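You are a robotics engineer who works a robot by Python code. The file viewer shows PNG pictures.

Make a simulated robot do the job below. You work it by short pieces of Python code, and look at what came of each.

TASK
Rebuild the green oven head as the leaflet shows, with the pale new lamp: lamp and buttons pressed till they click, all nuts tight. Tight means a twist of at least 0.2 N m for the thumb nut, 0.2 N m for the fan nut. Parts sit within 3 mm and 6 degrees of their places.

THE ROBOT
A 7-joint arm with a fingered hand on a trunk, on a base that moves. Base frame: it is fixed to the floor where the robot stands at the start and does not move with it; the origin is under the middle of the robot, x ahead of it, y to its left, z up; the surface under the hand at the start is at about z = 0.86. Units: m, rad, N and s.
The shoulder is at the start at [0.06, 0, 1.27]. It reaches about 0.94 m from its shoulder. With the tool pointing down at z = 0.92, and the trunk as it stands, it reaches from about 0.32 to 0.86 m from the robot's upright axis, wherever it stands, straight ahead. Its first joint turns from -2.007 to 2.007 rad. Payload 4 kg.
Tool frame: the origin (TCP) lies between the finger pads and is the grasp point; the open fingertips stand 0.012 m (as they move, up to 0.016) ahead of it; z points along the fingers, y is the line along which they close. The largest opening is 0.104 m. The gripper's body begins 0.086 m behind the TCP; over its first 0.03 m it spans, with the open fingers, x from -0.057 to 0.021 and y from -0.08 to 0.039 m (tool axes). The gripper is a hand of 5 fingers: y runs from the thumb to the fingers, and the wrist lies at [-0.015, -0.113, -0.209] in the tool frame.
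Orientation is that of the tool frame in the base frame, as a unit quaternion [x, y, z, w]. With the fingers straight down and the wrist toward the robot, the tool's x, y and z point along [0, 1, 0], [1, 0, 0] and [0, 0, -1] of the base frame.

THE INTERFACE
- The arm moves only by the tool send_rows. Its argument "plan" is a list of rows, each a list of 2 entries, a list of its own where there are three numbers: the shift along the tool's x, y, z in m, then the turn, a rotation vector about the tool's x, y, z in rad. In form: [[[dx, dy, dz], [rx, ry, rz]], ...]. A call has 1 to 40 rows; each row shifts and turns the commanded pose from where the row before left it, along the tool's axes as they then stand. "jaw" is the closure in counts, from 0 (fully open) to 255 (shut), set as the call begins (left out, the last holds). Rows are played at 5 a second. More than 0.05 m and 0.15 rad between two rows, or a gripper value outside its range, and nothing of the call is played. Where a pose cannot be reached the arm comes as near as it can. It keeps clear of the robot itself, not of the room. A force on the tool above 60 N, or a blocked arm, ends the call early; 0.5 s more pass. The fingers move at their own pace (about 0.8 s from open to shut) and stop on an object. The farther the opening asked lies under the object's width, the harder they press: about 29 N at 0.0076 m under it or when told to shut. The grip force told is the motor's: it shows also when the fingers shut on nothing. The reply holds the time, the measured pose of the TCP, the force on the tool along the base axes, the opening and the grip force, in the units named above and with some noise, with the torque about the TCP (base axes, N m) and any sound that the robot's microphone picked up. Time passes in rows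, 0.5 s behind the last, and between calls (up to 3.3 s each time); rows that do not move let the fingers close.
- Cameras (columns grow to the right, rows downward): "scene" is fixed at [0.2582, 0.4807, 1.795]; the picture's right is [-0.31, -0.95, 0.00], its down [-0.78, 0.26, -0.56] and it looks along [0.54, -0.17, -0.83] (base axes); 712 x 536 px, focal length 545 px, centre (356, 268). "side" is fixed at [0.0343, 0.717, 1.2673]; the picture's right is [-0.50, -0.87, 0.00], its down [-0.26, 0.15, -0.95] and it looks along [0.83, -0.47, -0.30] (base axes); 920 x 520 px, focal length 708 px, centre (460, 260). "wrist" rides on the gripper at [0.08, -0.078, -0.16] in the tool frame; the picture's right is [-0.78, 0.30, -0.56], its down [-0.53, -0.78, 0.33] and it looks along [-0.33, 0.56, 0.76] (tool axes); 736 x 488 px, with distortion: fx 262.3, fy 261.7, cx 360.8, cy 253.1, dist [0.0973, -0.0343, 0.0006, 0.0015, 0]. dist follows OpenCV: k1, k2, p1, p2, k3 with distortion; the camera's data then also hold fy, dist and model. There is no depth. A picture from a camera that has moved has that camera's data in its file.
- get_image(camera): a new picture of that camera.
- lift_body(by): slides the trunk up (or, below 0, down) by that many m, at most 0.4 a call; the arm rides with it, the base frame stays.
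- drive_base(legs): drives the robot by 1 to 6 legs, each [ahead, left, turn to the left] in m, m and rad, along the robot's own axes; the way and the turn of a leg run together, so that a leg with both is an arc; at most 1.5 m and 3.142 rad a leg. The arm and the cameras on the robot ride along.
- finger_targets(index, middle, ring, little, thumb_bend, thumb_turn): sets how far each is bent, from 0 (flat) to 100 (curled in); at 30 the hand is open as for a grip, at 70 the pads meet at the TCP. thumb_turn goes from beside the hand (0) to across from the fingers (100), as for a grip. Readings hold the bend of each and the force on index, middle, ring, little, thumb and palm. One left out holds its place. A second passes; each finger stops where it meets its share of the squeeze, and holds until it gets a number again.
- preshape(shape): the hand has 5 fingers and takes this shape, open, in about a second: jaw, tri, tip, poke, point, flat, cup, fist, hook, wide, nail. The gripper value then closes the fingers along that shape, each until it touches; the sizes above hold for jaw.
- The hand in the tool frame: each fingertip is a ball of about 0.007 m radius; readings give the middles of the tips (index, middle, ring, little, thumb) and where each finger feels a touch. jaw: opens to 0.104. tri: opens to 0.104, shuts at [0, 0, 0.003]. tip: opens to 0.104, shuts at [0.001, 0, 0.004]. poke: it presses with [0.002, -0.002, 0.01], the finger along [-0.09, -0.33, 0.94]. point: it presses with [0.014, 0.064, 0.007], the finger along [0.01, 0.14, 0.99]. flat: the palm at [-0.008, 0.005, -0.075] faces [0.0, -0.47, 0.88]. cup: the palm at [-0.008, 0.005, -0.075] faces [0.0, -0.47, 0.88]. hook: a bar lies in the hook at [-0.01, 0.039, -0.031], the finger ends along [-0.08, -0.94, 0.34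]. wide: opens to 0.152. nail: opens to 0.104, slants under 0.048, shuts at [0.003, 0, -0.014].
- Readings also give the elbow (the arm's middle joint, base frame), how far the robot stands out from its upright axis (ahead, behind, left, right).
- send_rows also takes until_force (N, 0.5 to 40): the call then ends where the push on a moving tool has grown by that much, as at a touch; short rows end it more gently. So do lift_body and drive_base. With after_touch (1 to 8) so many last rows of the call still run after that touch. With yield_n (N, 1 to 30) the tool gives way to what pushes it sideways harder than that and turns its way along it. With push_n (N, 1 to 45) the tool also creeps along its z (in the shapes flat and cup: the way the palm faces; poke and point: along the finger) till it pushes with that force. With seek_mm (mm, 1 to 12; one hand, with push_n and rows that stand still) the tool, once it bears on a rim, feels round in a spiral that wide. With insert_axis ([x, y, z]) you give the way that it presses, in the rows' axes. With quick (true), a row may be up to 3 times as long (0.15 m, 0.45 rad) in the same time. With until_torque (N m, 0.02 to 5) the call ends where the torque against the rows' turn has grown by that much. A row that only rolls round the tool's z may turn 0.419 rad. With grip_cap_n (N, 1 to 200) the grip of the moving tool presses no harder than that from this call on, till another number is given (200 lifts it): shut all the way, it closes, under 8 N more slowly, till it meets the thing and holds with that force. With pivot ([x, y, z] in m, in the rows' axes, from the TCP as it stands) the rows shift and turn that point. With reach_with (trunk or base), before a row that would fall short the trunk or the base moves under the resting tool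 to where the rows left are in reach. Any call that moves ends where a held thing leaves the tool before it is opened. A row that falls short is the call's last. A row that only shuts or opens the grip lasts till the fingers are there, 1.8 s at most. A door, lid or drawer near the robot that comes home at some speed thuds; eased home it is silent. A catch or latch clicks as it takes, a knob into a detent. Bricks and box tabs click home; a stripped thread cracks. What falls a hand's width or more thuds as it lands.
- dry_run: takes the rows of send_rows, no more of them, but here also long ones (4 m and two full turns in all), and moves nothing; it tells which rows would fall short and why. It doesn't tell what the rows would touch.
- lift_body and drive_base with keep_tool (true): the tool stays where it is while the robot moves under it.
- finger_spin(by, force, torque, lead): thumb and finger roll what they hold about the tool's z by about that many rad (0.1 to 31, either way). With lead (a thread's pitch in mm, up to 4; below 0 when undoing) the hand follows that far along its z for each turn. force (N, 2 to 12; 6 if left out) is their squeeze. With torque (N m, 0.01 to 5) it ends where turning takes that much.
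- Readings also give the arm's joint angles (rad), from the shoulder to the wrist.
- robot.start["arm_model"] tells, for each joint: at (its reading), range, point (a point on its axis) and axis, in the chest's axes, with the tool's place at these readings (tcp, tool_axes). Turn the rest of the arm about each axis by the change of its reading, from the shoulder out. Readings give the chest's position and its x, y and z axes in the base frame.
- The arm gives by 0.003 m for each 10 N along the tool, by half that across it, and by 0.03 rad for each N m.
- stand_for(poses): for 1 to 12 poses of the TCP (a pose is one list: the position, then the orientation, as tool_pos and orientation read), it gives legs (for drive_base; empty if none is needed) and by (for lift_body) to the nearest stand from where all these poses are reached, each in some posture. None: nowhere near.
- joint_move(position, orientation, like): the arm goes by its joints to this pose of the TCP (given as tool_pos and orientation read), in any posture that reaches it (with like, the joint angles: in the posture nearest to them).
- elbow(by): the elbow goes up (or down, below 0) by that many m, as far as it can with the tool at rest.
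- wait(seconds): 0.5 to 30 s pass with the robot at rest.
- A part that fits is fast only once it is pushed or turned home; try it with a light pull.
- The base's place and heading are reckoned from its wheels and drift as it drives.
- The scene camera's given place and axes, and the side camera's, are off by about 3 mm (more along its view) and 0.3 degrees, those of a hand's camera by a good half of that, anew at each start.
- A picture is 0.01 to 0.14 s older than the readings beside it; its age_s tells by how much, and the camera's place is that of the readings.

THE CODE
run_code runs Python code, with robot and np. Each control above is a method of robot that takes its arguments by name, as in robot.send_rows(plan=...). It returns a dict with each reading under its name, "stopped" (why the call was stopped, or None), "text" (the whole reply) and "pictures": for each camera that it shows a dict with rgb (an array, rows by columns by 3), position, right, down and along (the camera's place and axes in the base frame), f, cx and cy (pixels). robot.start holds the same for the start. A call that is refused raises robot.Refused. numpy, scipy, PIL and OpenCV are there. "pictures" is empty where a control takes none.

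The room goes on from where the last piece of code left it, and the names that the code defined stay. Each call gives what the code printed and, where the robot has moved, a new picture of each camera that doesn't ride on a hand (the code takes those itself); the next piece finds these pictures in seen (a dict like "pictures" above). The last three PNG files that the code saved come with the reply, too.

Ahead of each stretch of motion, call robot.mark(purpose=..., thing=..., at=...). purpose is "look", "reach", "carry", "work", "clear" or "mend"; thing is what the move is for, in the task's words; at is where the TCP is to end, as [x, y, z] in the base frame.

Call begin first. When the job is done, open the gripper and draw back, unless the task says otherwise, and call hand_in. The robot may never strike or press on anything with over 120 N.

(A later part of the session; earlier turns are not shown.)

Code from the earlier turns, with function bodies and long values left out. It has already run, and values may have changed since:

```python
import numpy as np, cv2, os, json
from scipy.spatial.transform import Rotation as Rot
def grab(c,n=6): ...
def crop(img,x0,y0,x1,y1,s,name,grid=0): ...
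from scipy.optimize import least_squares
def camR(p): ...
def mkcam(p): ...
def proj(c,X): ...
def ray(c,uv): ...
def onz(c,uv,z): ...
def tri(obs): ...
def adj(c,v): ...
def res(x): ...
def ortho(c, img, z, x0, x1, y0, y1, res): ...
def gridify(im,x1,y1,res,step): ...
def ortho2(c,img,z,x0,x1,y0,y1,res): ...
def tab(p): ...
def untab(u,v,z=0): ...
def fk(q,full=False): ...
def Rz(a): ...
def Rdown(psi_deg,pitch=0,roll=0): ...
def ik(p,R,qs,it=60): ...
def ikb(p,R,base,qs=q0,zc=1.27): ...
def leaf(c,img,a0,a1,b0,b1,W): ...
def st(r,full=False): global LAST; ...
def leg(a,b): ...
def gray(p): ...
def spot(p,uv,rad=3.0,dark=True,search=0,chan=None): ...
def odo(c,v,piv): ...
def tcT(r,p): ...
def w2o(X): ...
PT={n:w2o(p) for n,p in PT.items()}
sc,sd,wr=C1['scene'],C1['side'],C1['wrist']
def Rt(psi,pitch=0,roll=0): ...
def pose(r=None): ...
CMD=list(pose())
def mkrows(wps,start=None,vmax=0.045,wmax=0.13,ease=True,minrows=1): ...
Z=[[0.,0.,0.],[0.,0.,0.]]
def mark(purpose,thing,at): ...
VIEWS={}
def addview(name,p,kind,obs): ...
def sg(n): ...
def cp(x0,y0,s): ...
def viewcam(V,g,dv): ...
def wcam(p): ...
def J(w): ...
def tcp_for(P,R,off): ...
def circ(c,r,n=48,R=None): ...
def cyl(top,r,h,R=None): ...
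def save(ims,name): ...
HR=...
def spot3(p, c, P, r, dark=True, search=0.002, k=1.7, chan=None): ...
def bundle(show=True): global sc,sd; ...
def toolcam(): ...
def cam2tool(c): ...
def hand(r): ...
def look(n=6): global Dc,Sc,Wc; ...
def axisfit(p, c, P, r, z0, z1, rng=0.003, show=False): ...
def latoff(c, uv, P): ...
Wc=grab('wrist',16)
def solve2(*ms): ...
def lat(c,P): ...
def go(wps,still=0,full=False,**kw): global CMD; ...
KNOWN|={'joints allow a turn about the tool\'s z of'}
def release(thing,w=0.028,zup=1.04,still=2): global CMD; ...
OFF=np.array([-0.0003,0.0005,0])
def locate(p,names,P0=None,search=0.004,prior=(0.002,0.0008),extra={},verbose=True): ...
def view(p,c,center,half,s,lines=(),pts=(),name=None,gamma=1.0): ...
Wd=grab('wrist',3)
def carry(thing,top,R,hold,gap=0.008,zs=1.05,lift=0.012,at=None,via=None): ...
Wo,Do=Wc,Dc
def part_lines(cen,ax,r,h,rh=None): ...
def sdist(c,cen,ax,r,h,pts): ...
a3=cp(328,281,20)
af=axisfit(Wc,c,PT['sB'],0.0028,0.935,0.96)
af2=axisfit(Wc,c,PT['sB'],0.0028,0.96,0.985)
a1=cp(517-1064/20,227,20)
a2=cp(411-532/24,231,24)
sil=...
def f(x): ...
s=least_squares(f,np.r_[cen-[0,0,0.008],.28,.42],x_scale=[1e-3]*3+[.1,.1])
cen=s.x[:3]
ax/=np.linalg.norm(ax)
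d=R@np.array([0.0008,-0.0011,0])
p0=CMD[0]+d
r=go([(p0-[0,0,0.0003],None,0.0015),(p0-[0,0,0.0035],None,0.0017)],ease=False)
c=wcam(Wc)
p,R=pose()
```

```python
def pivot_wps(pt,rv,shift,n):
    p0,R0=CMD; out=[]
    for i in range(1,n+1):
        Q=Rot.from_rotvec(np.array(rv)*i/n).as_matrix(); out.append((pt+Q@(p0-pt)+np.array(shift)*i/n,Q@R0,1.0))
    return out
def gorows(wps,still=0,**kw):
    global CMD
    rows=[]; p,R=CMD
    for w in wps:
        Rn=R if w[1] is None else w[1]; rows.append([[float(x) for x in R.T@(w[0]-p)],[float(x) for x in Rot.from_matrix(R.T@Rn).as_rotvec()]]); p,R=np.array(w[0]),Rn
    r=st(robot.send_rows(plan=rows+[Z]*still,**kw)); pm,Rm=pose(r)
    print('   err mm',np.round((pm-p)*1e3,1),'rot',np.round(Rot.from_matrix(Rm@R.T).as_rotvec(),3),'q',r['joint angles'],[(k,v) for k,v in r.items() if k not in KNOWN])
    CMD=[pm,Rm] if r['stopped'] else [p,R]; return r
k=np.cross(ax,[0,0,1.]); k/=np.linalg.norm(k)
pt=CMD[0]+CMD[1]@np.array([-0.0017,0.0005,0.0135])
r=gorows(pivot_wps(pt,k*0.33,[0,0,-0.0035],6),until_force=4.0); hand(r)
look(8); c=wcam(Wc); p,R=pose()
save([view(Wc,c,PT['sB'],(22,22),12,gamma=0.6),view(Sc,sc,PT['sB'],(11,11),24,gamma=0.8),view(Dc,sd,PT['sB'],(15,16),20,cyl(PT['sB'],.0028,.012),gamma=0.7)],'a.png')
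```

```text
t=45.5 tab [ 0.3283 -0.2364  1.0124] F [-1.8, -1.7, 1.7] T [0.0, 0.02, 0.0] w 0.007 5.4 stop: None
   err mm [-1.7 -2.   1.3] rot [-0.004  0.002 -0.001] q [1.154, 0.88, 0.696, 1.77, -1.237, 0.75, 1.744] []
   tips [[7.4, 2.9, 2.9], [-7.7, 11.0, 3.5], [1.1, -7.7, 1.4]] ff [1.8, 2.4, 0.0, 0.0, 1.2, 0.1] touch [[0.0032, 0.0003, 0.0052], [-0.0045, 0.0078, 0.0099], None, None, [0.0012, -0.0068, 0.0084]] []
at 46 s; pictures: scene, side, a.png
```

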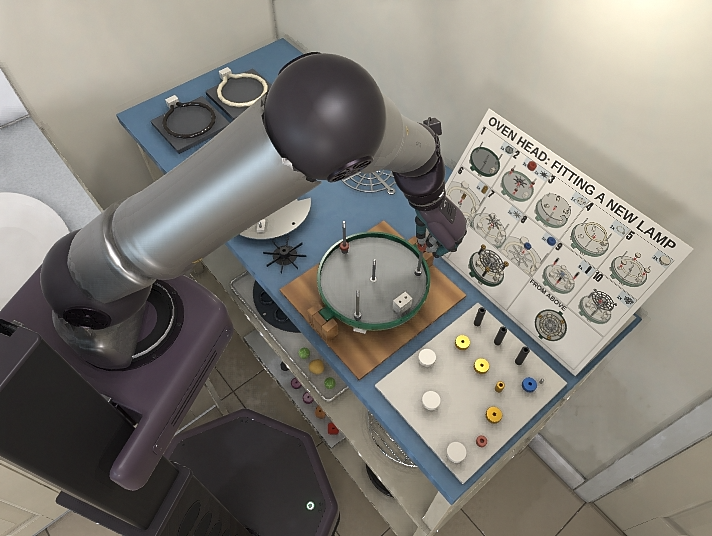

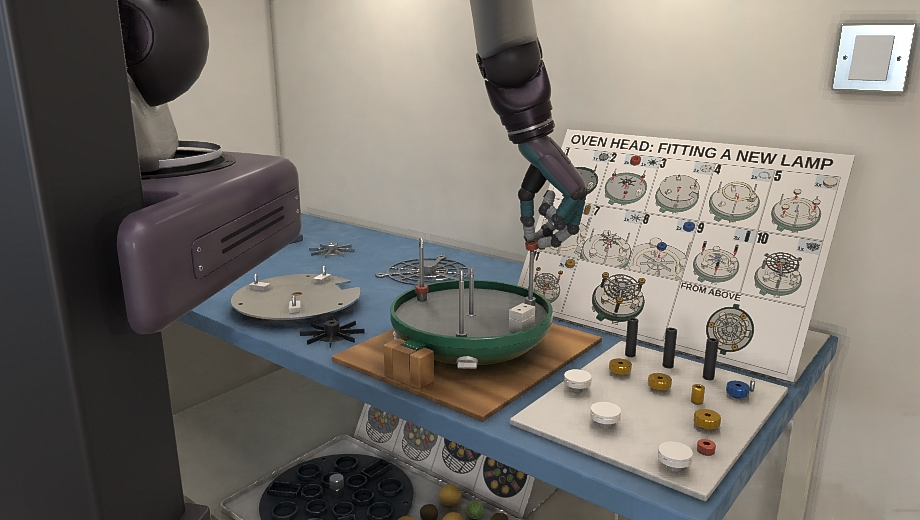

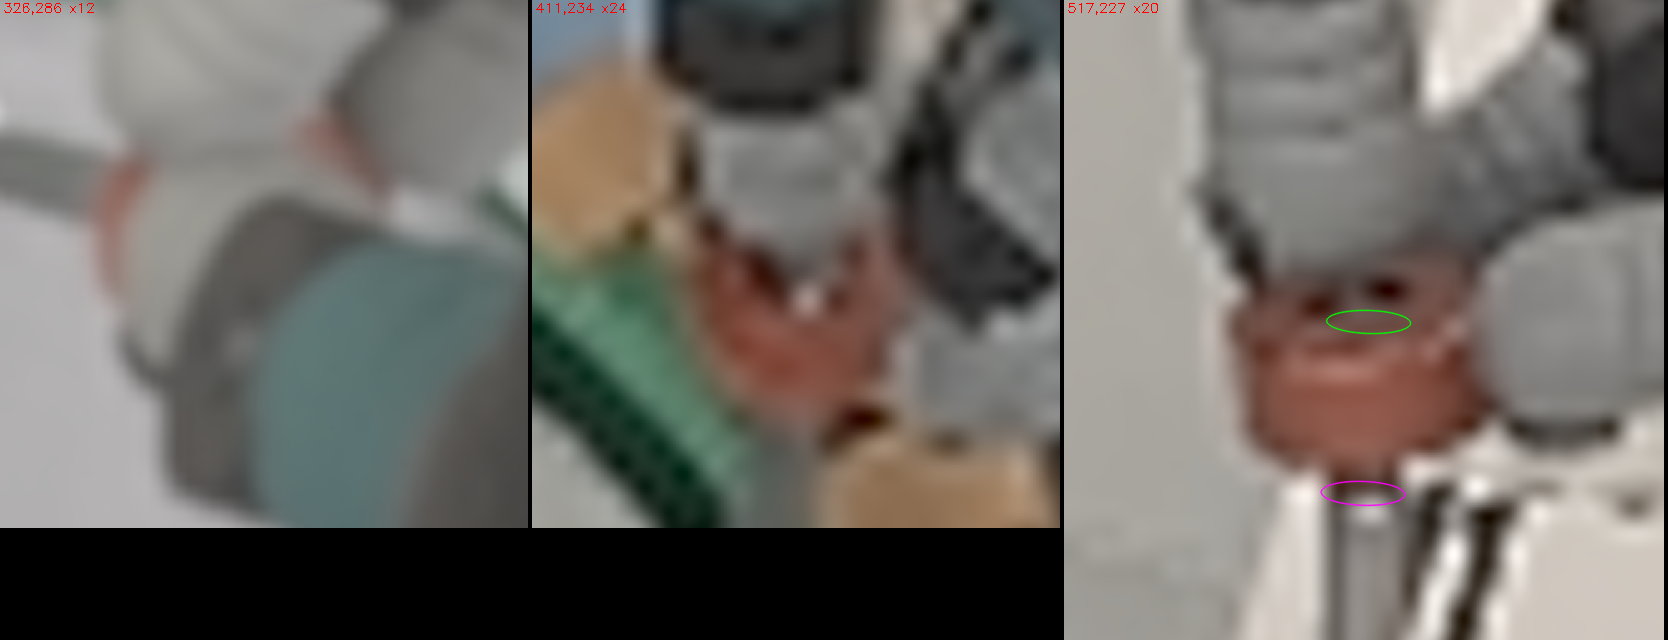

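```python
p0=CMD[0].copy(); top=np.array([p0[0],p0[1],1.05]); mark('clear','red spacer',top)
Rg=Rt(-160)
rows,end=mkrows([(p0+[0,0,0.010],None,0.01),(top,Rt(-148),0.02)])
r=st(robot.send_rows(plan=[Z]*2+rows,jaw=J(0.028))); CMD=list(end); print([(k,v) for k,v in r.items() if k not in KNOWN])
Dc=grab('side',3); save([view(Dc,sd,PT['cB'],(30,60),6)],'b.png')
g=tcp_for([*PT['red3'][:2],0.8797],Rg,OFF)
wp=[(untab(0.22,-0.17,1.05),Rt(-153)),(untab(0.06,-0.11,0.99),Rg),(g+[0,0,0.05],Rg),(g+[0,0,0.018],Rg,0.02)]
print(robot.dry_run(plan=mkrows(wp)[0])['text'])
mark('reach','red spacer',g)
r=go(wp,vmax=0.045,still=1)
look(5)
c,o=locate(Wc,['red3','nut3','sleeve','blue'])
p,R=cam2tool(c); print('part in tool',R.T@(PT['red3']-p),'true-cmd',p-CMD[0])
view(Wc,c,(300,250),(300,230),2.4,[],[PT[n] for n in PT],'a.png')
```

```text
t=48.2 tab [ 0.3302 -0.2356  1.0517] F [0.2, -0.4, 0.7] T [-0.01, -0.02, -0.01] w 0.0267 0.0 stop: None
[]
every row is in reach
fingertips at the last pose, as now bent (base frame): [[0.45, 0.172, 0.895], [0.44, 0.184, 0.895], [0.449, 0.215, 0.955], [0.442, 0.225, 0.961], [0.477, 0.206, 0.896]]
t=50.9 tab [ 0.0339 -0.1011  0.8997] F [0.3, -0.8, 0.3] T [0.0, -0.03, 0.03] w 0.0267 0.0 stop: None
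   rows 11 err mm [-0.6 -0.9  2. ] rot [-0.001 -0.002 -0.004] q [1.501, 1.086, 0.302, 1.806, -2.274, 0.578, 2.492] []
   cam corr [-0.0011 -0.0014 -0.001   0.0013  0.0021  0.    ] {'red3': [-0.2, 0.0], 'nut3': [0.5, 0.1], 'sleeve': [0.0, -0.0], 'blue': [-0.2, -0.0]}
part in tool [0.0013 0.0008 0.0209] true-cmd [-0.0009  0.0014  0.0018]
at 51 s; pictures: scene, side, b.png, a.png
```

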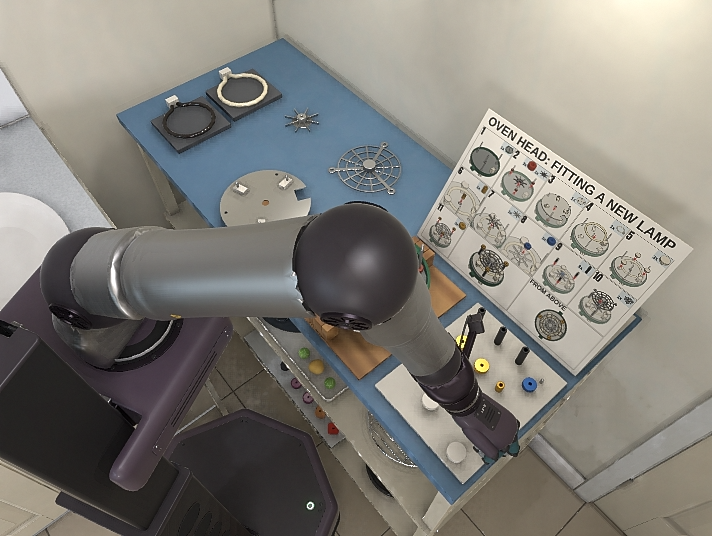

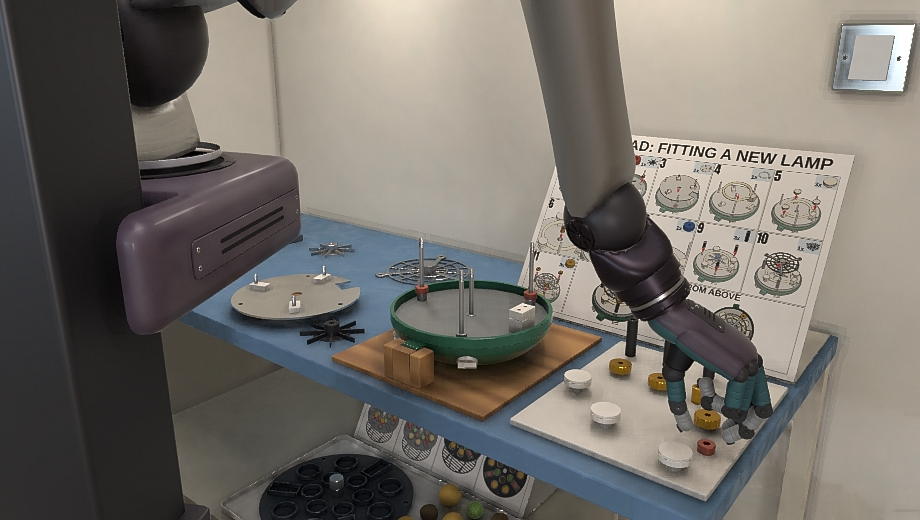

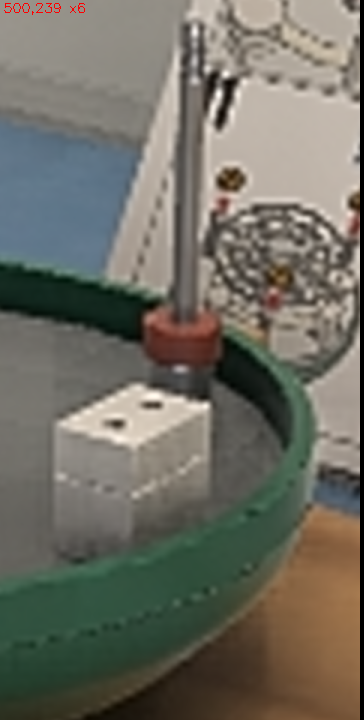

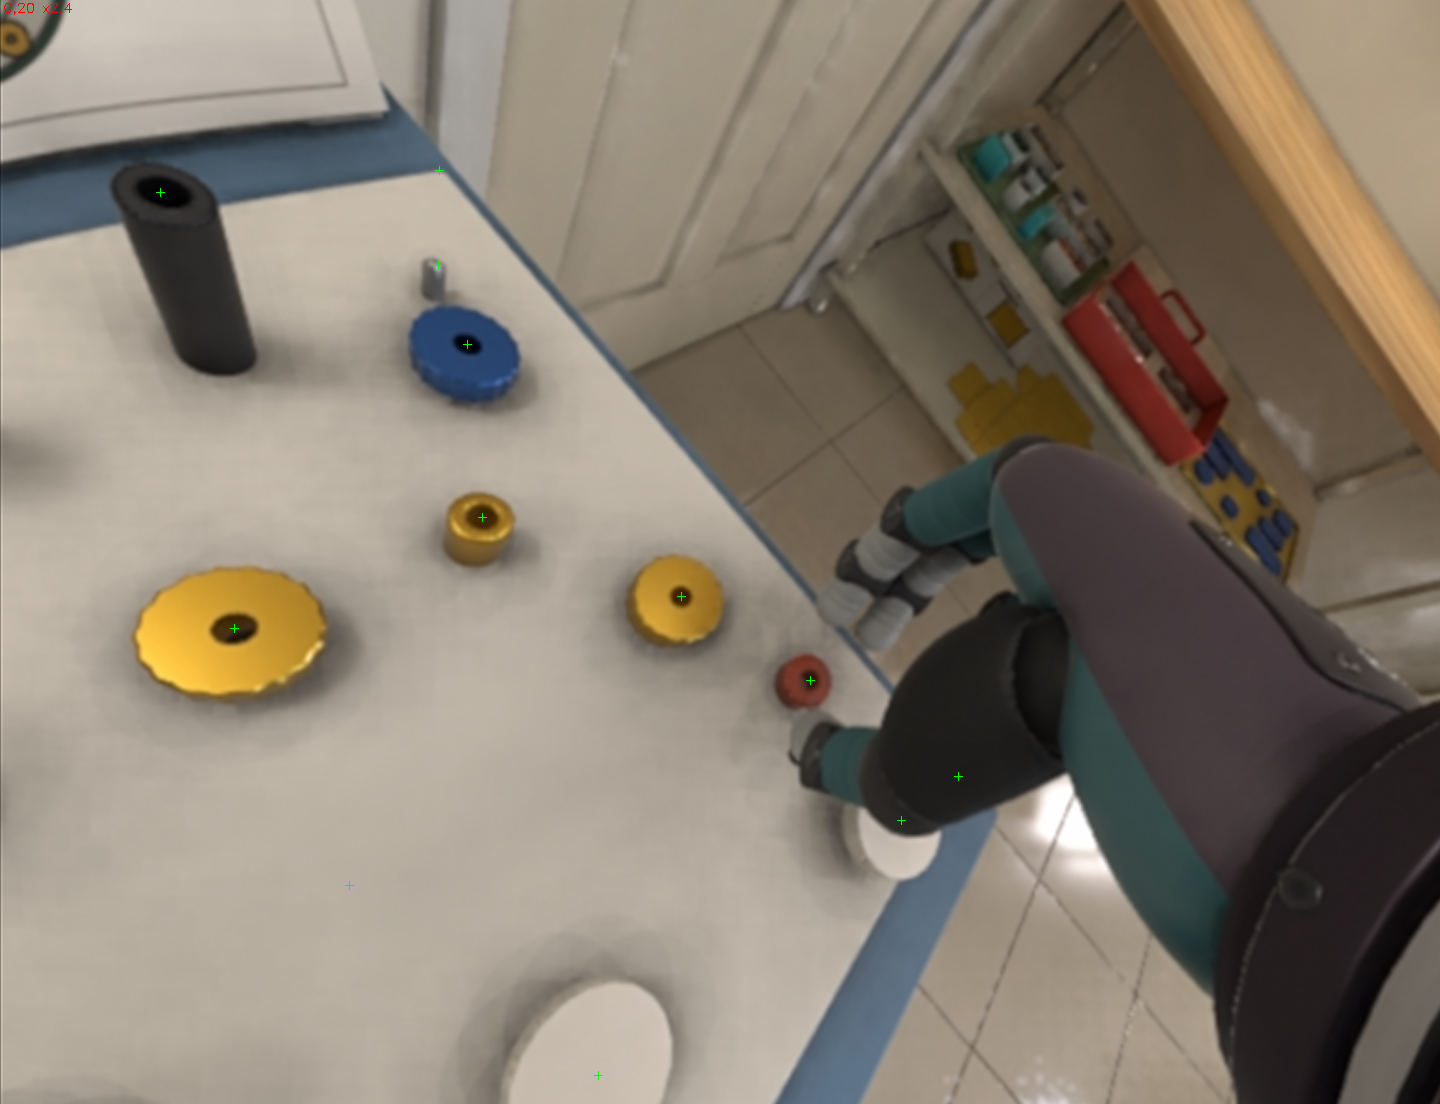

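```python
HR.update(tube1=.0035,tube2=.0035,tube3=.0035)
c,o=locate(Wc,['red3','nut3','sleeve','blue','nut2']); o['tube3']=(np.array([163/2.4,20+191/2.4]),.5); o['tray3']=(np.array([441/2.4,20+170/2.4]),.8)
addview('W6',Wc,'w',o)
c2,o2=locate(Wd,['red2','nut1','nut2','blue']); addview('W7',Wd,'w',o2)
c2,o2=locate(Wo,['h1','h2','shaft']); o2.update({'b3':(np.array([625,515])/2,.9),'tray4':(np.array([649,496])/2,.9),'tray1':(np.array([825,832])/2,.9),'cB':(np.array([598,639])/2,.5),'cS':(np.array([586,842])/2,.5)}); addview('W8',Wo,'w',o2)
bundle()
for n in ['sA','sB','sC','shaft','cS','h1','h2','red3','tray1','tray4','btn1','bfan']: print(n,tab(PT[n]))
c=VIEWS['W6']['c']; p,R=cam2tool(c); pit=R.T@(PT['red3']-p); print('part in tool',pit,'true-cmd',p-CMD[0])
d=R@(pit-[-0.0003,0.0005,0]); d[2]=0; p0=CMD[0]+d*0.8
r=go([([p0[0],p0[1],0.8805],None,0.005),([p0[0],p0[1],0.8735],None,0.0008)],ease=False,until_force=2.0); hand(r)
Wd=grab('wrist',3); c2,o2=locate(Wd,['red3','nut3','sleeve','blue']); p,R=cam2tool(c2); pit=R.T@(PT['red3']-p); print('part in tool',pit,'true-cmd',p-CMD[0])
if r['stopped'] and abs(pit[0])<0.002 and abs(pit[1])<0.003 and pit[2]<0.002:
    r=st(robot.send_rows(plan=[Z]*4,jaw=255,grip_cap_n=8)); hand(r)
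look(4); c=wcam(Wc)
save([view(Wc,c,PT['red3'],(40,45),9,cyl(PT['red3'],0.009,0.009)),view(Dc,sd,PT['red3'],(35,40),10,cyl(PT['red3'],0.009,0.009))],'a.png')
```

```text
cam corr [-0.0025 -0.0008 -0.0001  0.0012  0.0017 -0.0003] {'red3': [-0.0, 0.2], 'nut3': [0.5, 0.3], 'sleeve': [-0.1, 0.2], 'blue': [-0.5, -0.0], 'nut2': [0.1, -0.5]}
   cam corr [-0.0011 -0.0006 -0.0003  0.001   0.0019  0.0001] {'red2': [0.0, 0.2], 'nut1': [-0.1, 0.0], 'nut2': [0.1, -0.2], 'blue': [-0.0, -0.0]}
   cam corr [-0.0029  0.003   0.0008  0.0002  0.0007  0.0001] {'h1': [0.4, 0.2], 'h2': [0.1, 0.1], 'shaft': [-0.4, -0.2]}
g [ 0.0033 -0.0004  0.0052 -0.0021 -0.0012  0.0026 -0.0011  0.0028  0.0003  0.0013  0.0011  0.0001 -0.3577 -0.0751 -0.0012]
scene [-0.0025  0.0027  0.0005  0.0003 -0.0015 -0.0004] rms 0.36 {}
side [ 0.0053 -0.001  -0.003  -0.0012  0.0023  0.0003] rms 0.36 {'gtop': [-1.2, -0.2]}
W0 [ 0.0001 -0.     -0.      0.0001 -0.      0.0003] rms 0.41 {}
W1 [ 0.0005 -0.0002  0.0004 -0.     -0.      0.0003] rms 0.20 {}
W2 [-0.0003 -0.0001 -0.     -0.0001  0.     -0.    ] rms 0.20 {}
W3 [-0.0009 -0.0004 -0.0008 -0.0001  0.0003 -0.0002] rms 0.21 {}
W4 [ 0.0016  0.0012  0.0003 -0.0005 -0.0014 -0.0004] rms 0.73 {'btn1': [1.5, -1.7]}
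W6 [-0.0007 -0.0004 -0.0002  0.0005  0.0003 -0.0004] rms 0.16 {}
W7 [-0.0007 -0.0002 -0.      0.0004  0.0006 -0.    ] rms 0.05 {}
W8 [-0.0005  0.0015  0.0005 -0.0001  0.0001  0.0004] rms 0.80 {}
sA [ 0.4633 -0.1566  1.0037]
sB [ 0.3305 -0.2315  1.0042]
sC [ 0.331  -0.0793  1.0042]
shaft [ 0.3747 -0.1556  0.9788]
cS [ 0.3746 -0.1556  0.9146]
h1 [ 0.2937 -0.1482  0.9432]
h2 [ 0.2937 -0.1623  0.943 ]
red3 [ 0.032  -0.1011  0.8775]
tray1 [ 0.2238 -0.0304  0.8668]
tray4 [ 0.2239 -0.3004  0.8673]
btn1 [ 0.1982 -0.1328  0.8878]
bfan [ 0.5652 -0.0756  0.8782]
part in tool [0.0005 0.0012 0.0216] true-cmd [-0.0018 -0.0004  0.0014]
t=53.0 tab [ 0.0338 -0.1011  0.8796] F [0.7, 0.0, 0.1] T [-0.02, 0.0, 0.01] w 0.0267 0.1 stop: stopped in row 8: the force on the tool changed by as much as was asked; the commanded pose now lies on the row's line, as far along as the tool got
   rows 13 err mm [-0.7 -0.1  6.1] rot [-0.001 -0.002 -0.004] q [1.508, 1.14, 0.304, 1.778, -2.314, 0.595, 2.513] [('stopped in row 8', "the force on the tool changed by as much as was asked; the commanded pose now lies on the row's line, as far along as the tool got")]
   CMD reset
   tips [[7.3, 20.0, 3.1], [-7.4, 20.2, 4.7], [0.1, -22.2, 3.9]] ff [0.2, 0.0, 0.0, 0.0, 0.1, 0.0] touch None [('stopped in row 8', "the force on the tool changed by as much as was asked; the commanded pose now lies on the row's line, as far along as the tool got")]
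   cam corr [-0.0002  0.0008 -0.001  -0.0003  0.0007  0.0004] {'red3': [0.0, -0.0], 'nut3': [0.1, 0.0], 'sleeve': [-0.1, -0.0], 'blue': [-0.0, 0.0]}
part in tool [0.0015 0.0004 0.0034] true-cmd [-0.0024  0.0007  0.0013]
at 53 s; pictures: scene, side, a.png
```

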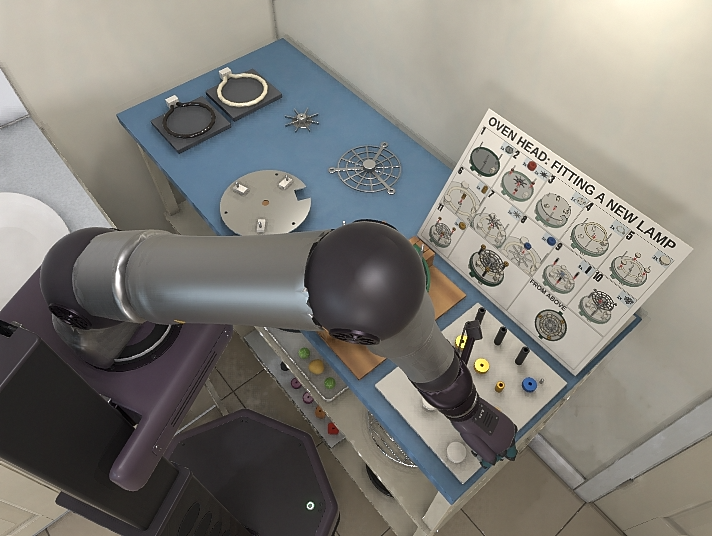

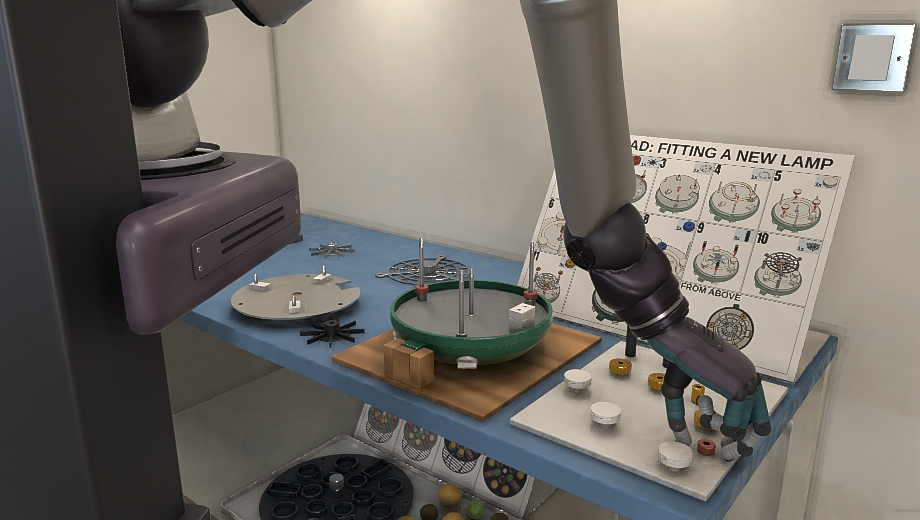

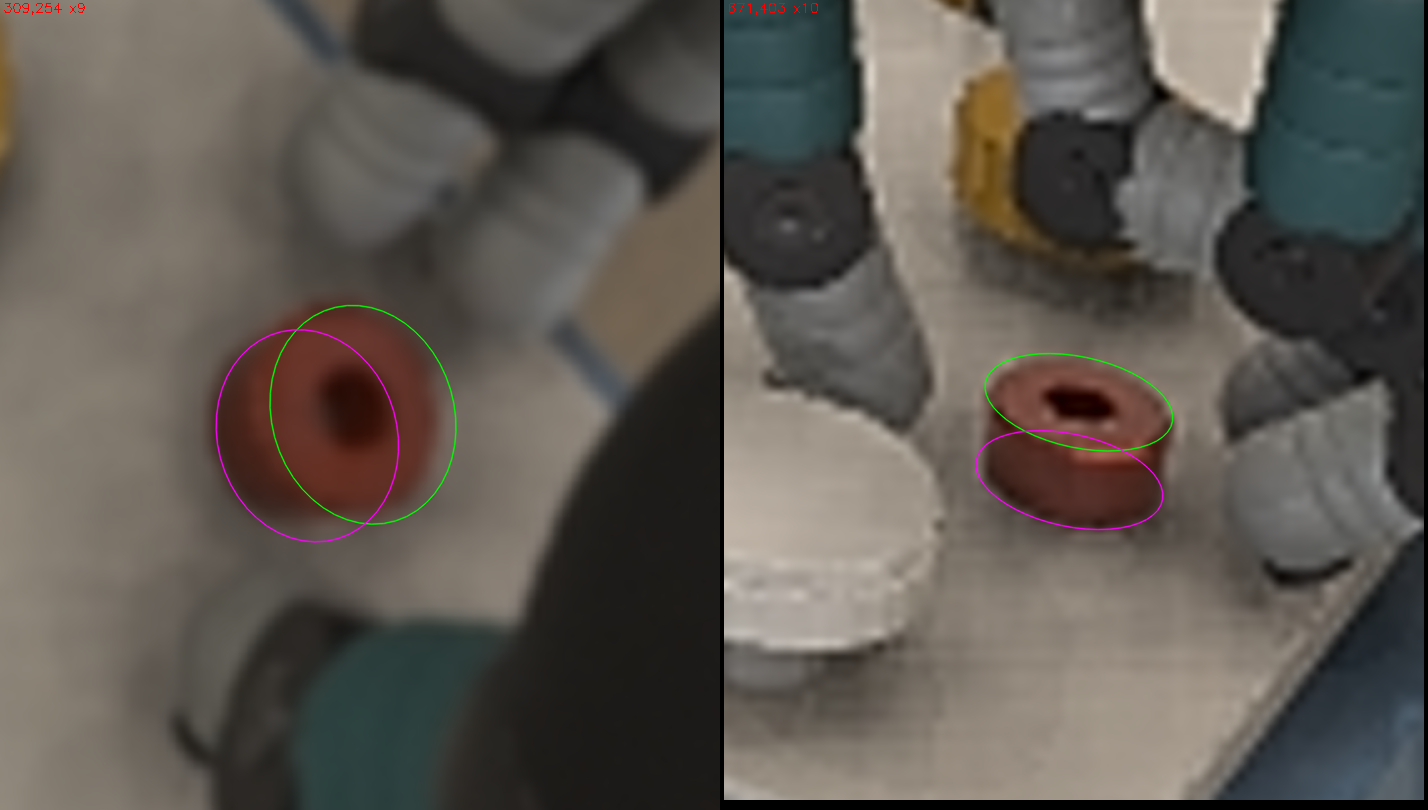

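```python
KNOWN|={'stopped in row %d'%i for i in range(1,41)}|{'mean force'}
r=st(robot.send_rows(plan=[[[0.0012,0,0.0004],[0,0,0]],Z,Z],push_n=2.5)); hand(r); print(r['text'].split('\n')[-1])
Wd=grab('wrist',3); c2,o2=locate(Wd,['red3','nut3','sleeve','blue']); p,R=cam2tool(c2); pit=R.T@(PT['red3']-p); print('part in tool',pit)
if r.get('touch') and abs(pit[0])<0.002 and abs(pit[1])<0.003:
    r=st(robot.send_rows(plan=[Z]*5,jaw=255,grip_cap_n=8)); hand(r)
CMD=list(pose())
look(4); c=wcam(Wc)
save([view(Wc,c,PT['red3'],(40,45),9,cyl(PT['red3'],0.009,0.009)),view(Dc,sd,PT['red3'],(35,40),10,cyl(PT['red3'],0.009,0.009))],'a.png')
```

```text
t=53.9 tab [ 0.034  -0.1017  0.8794] F [-0.3, 1.5, 4.1] T [0.04, -0.01, 0.01] w 0.027 0.0 stop: None
   tips [[8.6, 21.3, 3.5], [-7.4, 20.2, 4.7], [0.1, -22.2, 3.9]] ff [0.9, 0.5, 0.1, 0.0, 2.1, 0.0] touch [[0.0115, 0.0204, 0.012], [-0.0128, 0.019, 0.0119], None, None, [0.0031, -0.0252, 0.0119]] []
chest axes: [[0.7705, -0.6374, -0.0001], [0.6374, 0.7705, 0.001], [-0.0005, -0.0008, 1.0]]
   cam corr [-0.0009  0.0006  0.0006 -0.0001  0.0005  0.0004] {'red3': [0.0, 0.1], 'nut3': [0.0, 0.1], 'sleeve': [-0.0, -0.1], 'blue': [0.0, 0.0]}
part in tool [0.0009 0.0003 0.0032]
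t=55.5 tab [ 0.0331 -0.1021  0.8802] F [0.4, 0.9, 5.7] T [0.01, -0.05, -0.02] w 0.0083 7.8 stop: None
   tips [[9.2, 9.0, 4.1], [-8.6, 8.9, 4.9], [0.5, -14.4, 3.9]] ff [5.3, 4.5, 0.0, 0.0, 11.9, 0.0] touch [[0.0054, 0.0063, 0.0053], [-0.0056, 0.0062, 0.0041], None, None, [0.0004, -0.0116, 0.0057]] []
at 56 s; pictures: scene, side, a.png
```

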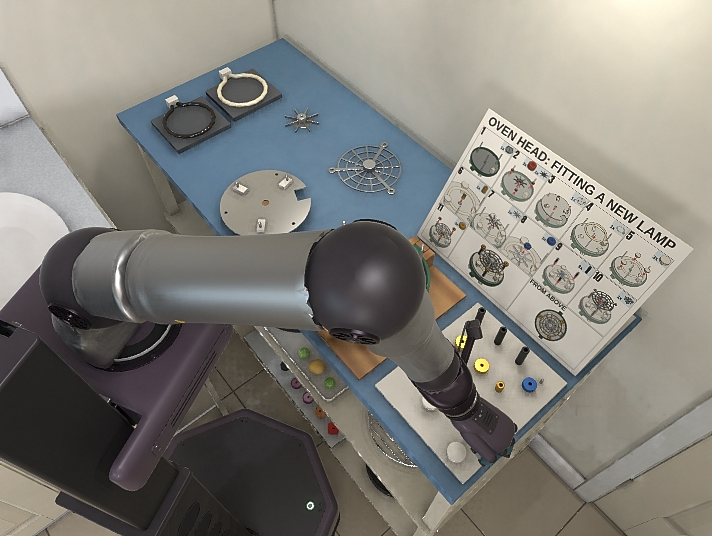

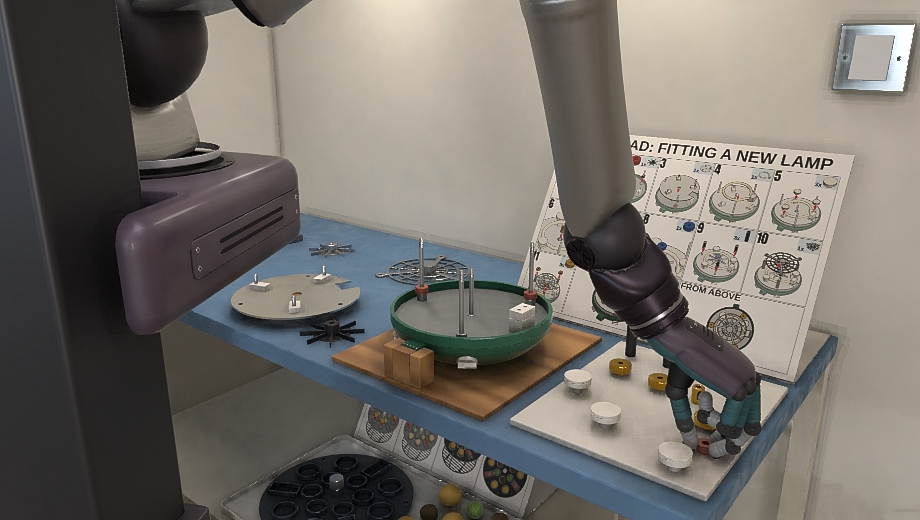

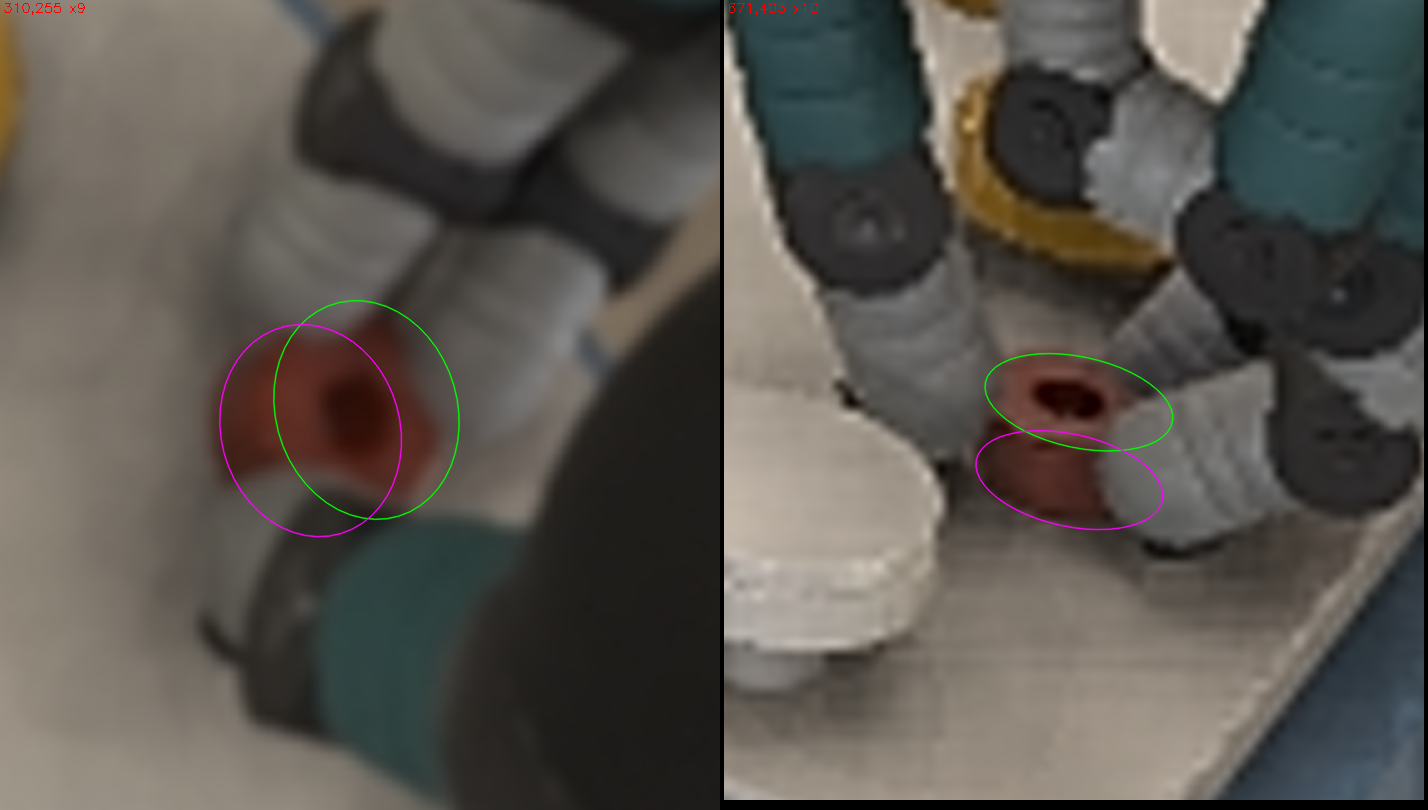

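```python
mark('carry','red spacer',PT['sC']-[0,0,0.055])
r=go([(CMD[0]+[0,0,0.006],None,0.006),(CMD[0]+[0,0,0.03],None,0.015)],ease=False); hand(r)
look(4); c=wcam(Wc); p,R=pose(); HOLD=np.array([0.0005,-0.0005,0.012]); b=p+R@HOLD
save([view(Wc,c,b,(40,45),9),view(Dc,sd,b,(35,40),10,cyl(b+[0,0,.009],0.009,0.009))],'a.png')
```

```text
t=57.2 tab [ 0.0341 -0.1019  0.9086] F [0.2, 0.0, -0.6] T [0.04, -0.01, 0.0] w 0.0071 7.9 stop: None
   rows 3 err mm [ 0.9  0.5 -1.6] rot [ 0.002 -0.001  0.   ] q [1.499, 1.059, 0.302, 1.817, -2.25, 0.569, 2.471] []
   tips [[9.2, 9.0, 4.1], [-8.9, 9.9, 4.3], [-1.0, -13.2, 2.6]] ff [4.2, 5.0, 0.0, 0.1, 7.9, 0.1] touch [[0.0051, 0.0053, 0.0038], [-0.0064, 0.0064, 0.0047], None, None, [-0.0007, -0.0096, 0.0033]] []
at 57 s; pictures: scene, side, a.png
```

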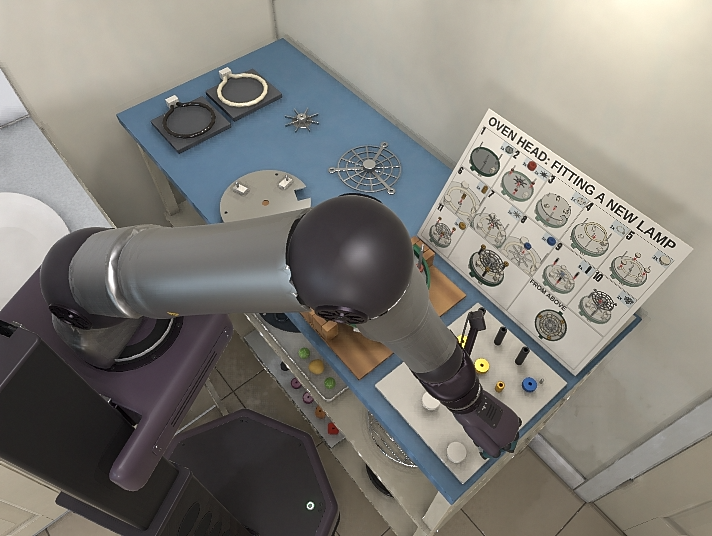

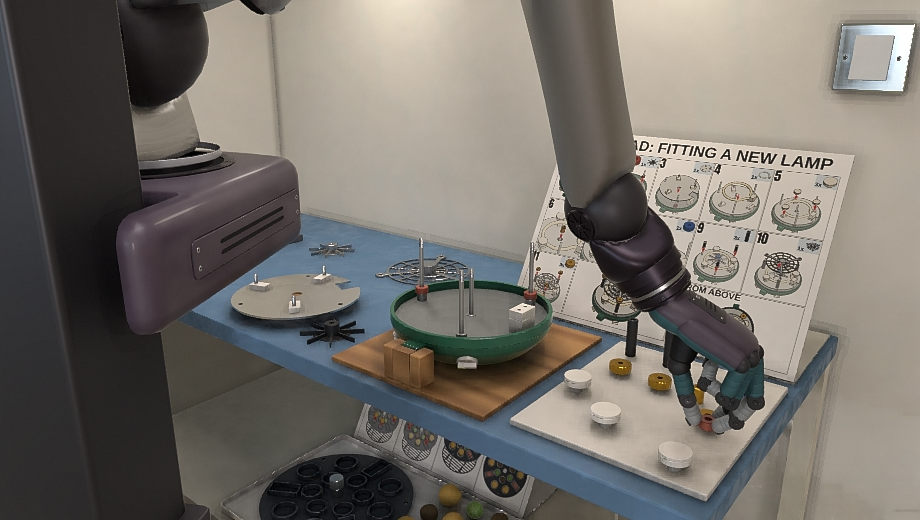

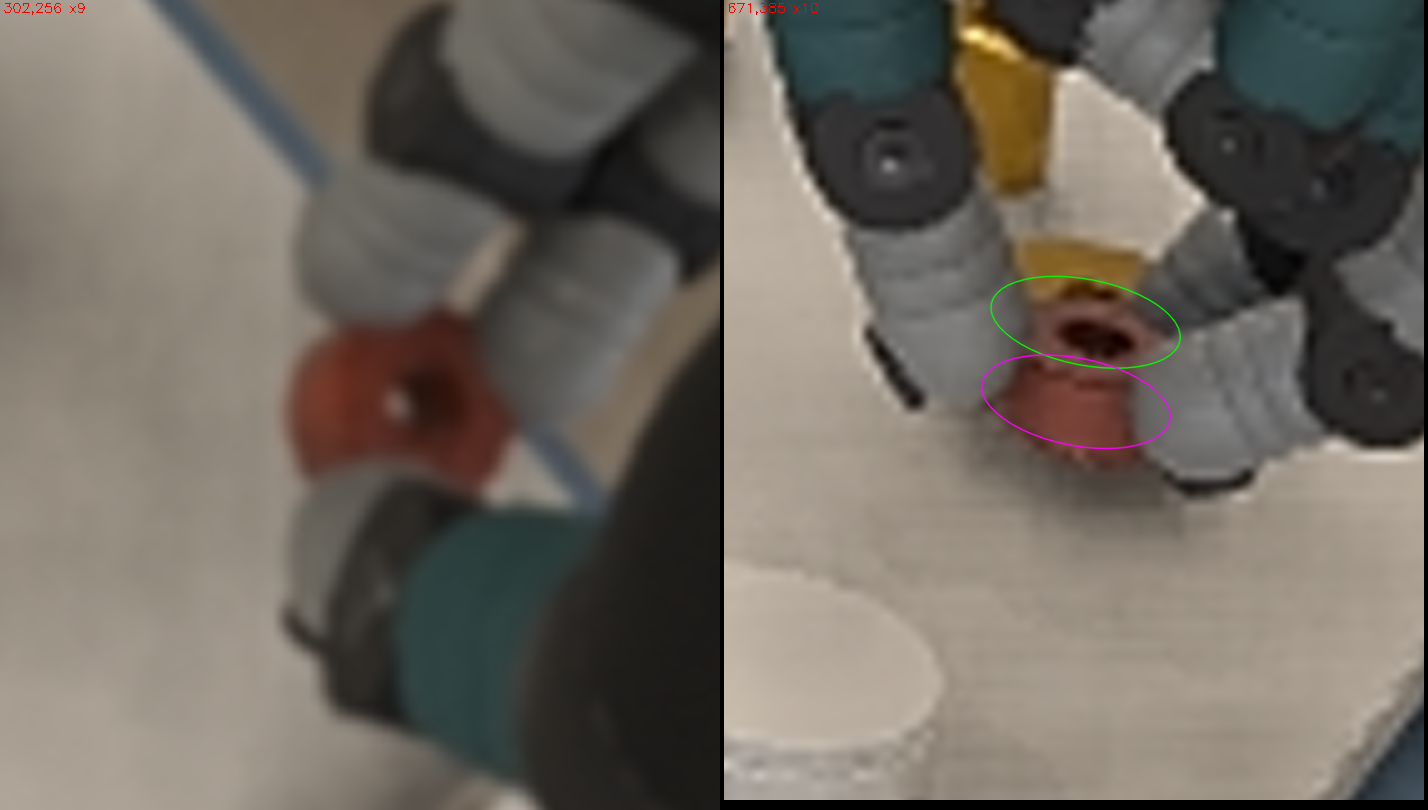

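```python
HOLD=np.array([0.0,0.0,0.0125]); Rg=Rt(-140)
r=carry('red spacer',PT['sC'],Rg,HOLD,gap=0.006,at=PT['sC']-[0,0,0.055],lift=0.02,via=Rt(-152))
look(10); c=wcam(Wc); p,R=pose(); b=p+R@HOLD
c,o=locate(Wc,['h1','h2','shaft'])
print(axisfit(Wc,c,PT['sC'],0.0028,0.96,0.985)[::2],axisfit(Wc,c,PT['sC'],0.0028,0.935,0.96)[::2],axisfit(Dc,sd,PT['sC'],0.0028,0.96,0.995,0.0015)[::2])
save([view(Wc,c,b+[0,0,.005],(20,20),20,gamma=0.6),view(Dc,sd,b,(15,16),25)],'a.png')
view(Wc,c,(300,250),(300,230),2.4,[],[PT[n] for n in PT],'b.png')
```

```text
t=61.7 tab [ 0.3326 -0.0784  1.0197] F [-1.5, -0.4, -0.9] T [0.02, -0.02, 0.04] w 0.0072 7.4 stop: None
   rows 16 err mm [ 1.1  1.4 -3. ] rot [ 0.     0.    -0.002] q [1.059, 0.62, 0.592, 2.435, -1.995, 0.827, 2.656] []
   tips [[9.2, 9.0, 4.1], [-8.9, 9.9, 4.3], [-1.0, -13.2, 2.6]] ff [4.3, 5.0, 0.0, 0.0, 7.8, 0.1] touch [[0.0052, 0.0055, 0.0042], [-0.0058, 0.0059, 0.0037], None, None, [-0.0001, -0.0081, 0.0027]] []
   cam corr [ 0.0007 -0.0005 -0.0001  0.0005 -0.0001  0.0001] {'h1': [0.1, 0.1], 'h2': [-0.0, -0.1], 'shaft': [-0.0, 0.0]}
(np.float64(-0.00019999999999999272), np.float64(0.0028000000000000013)) (np.float64(-9.999999999999246e-05), np.float64(0.0026000000000000007)) (np.float64(4.999999999999731e-05), np.float64(0.0029500000000000017))
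at 62 s; pictures: scene, side, a.png, b.png
```

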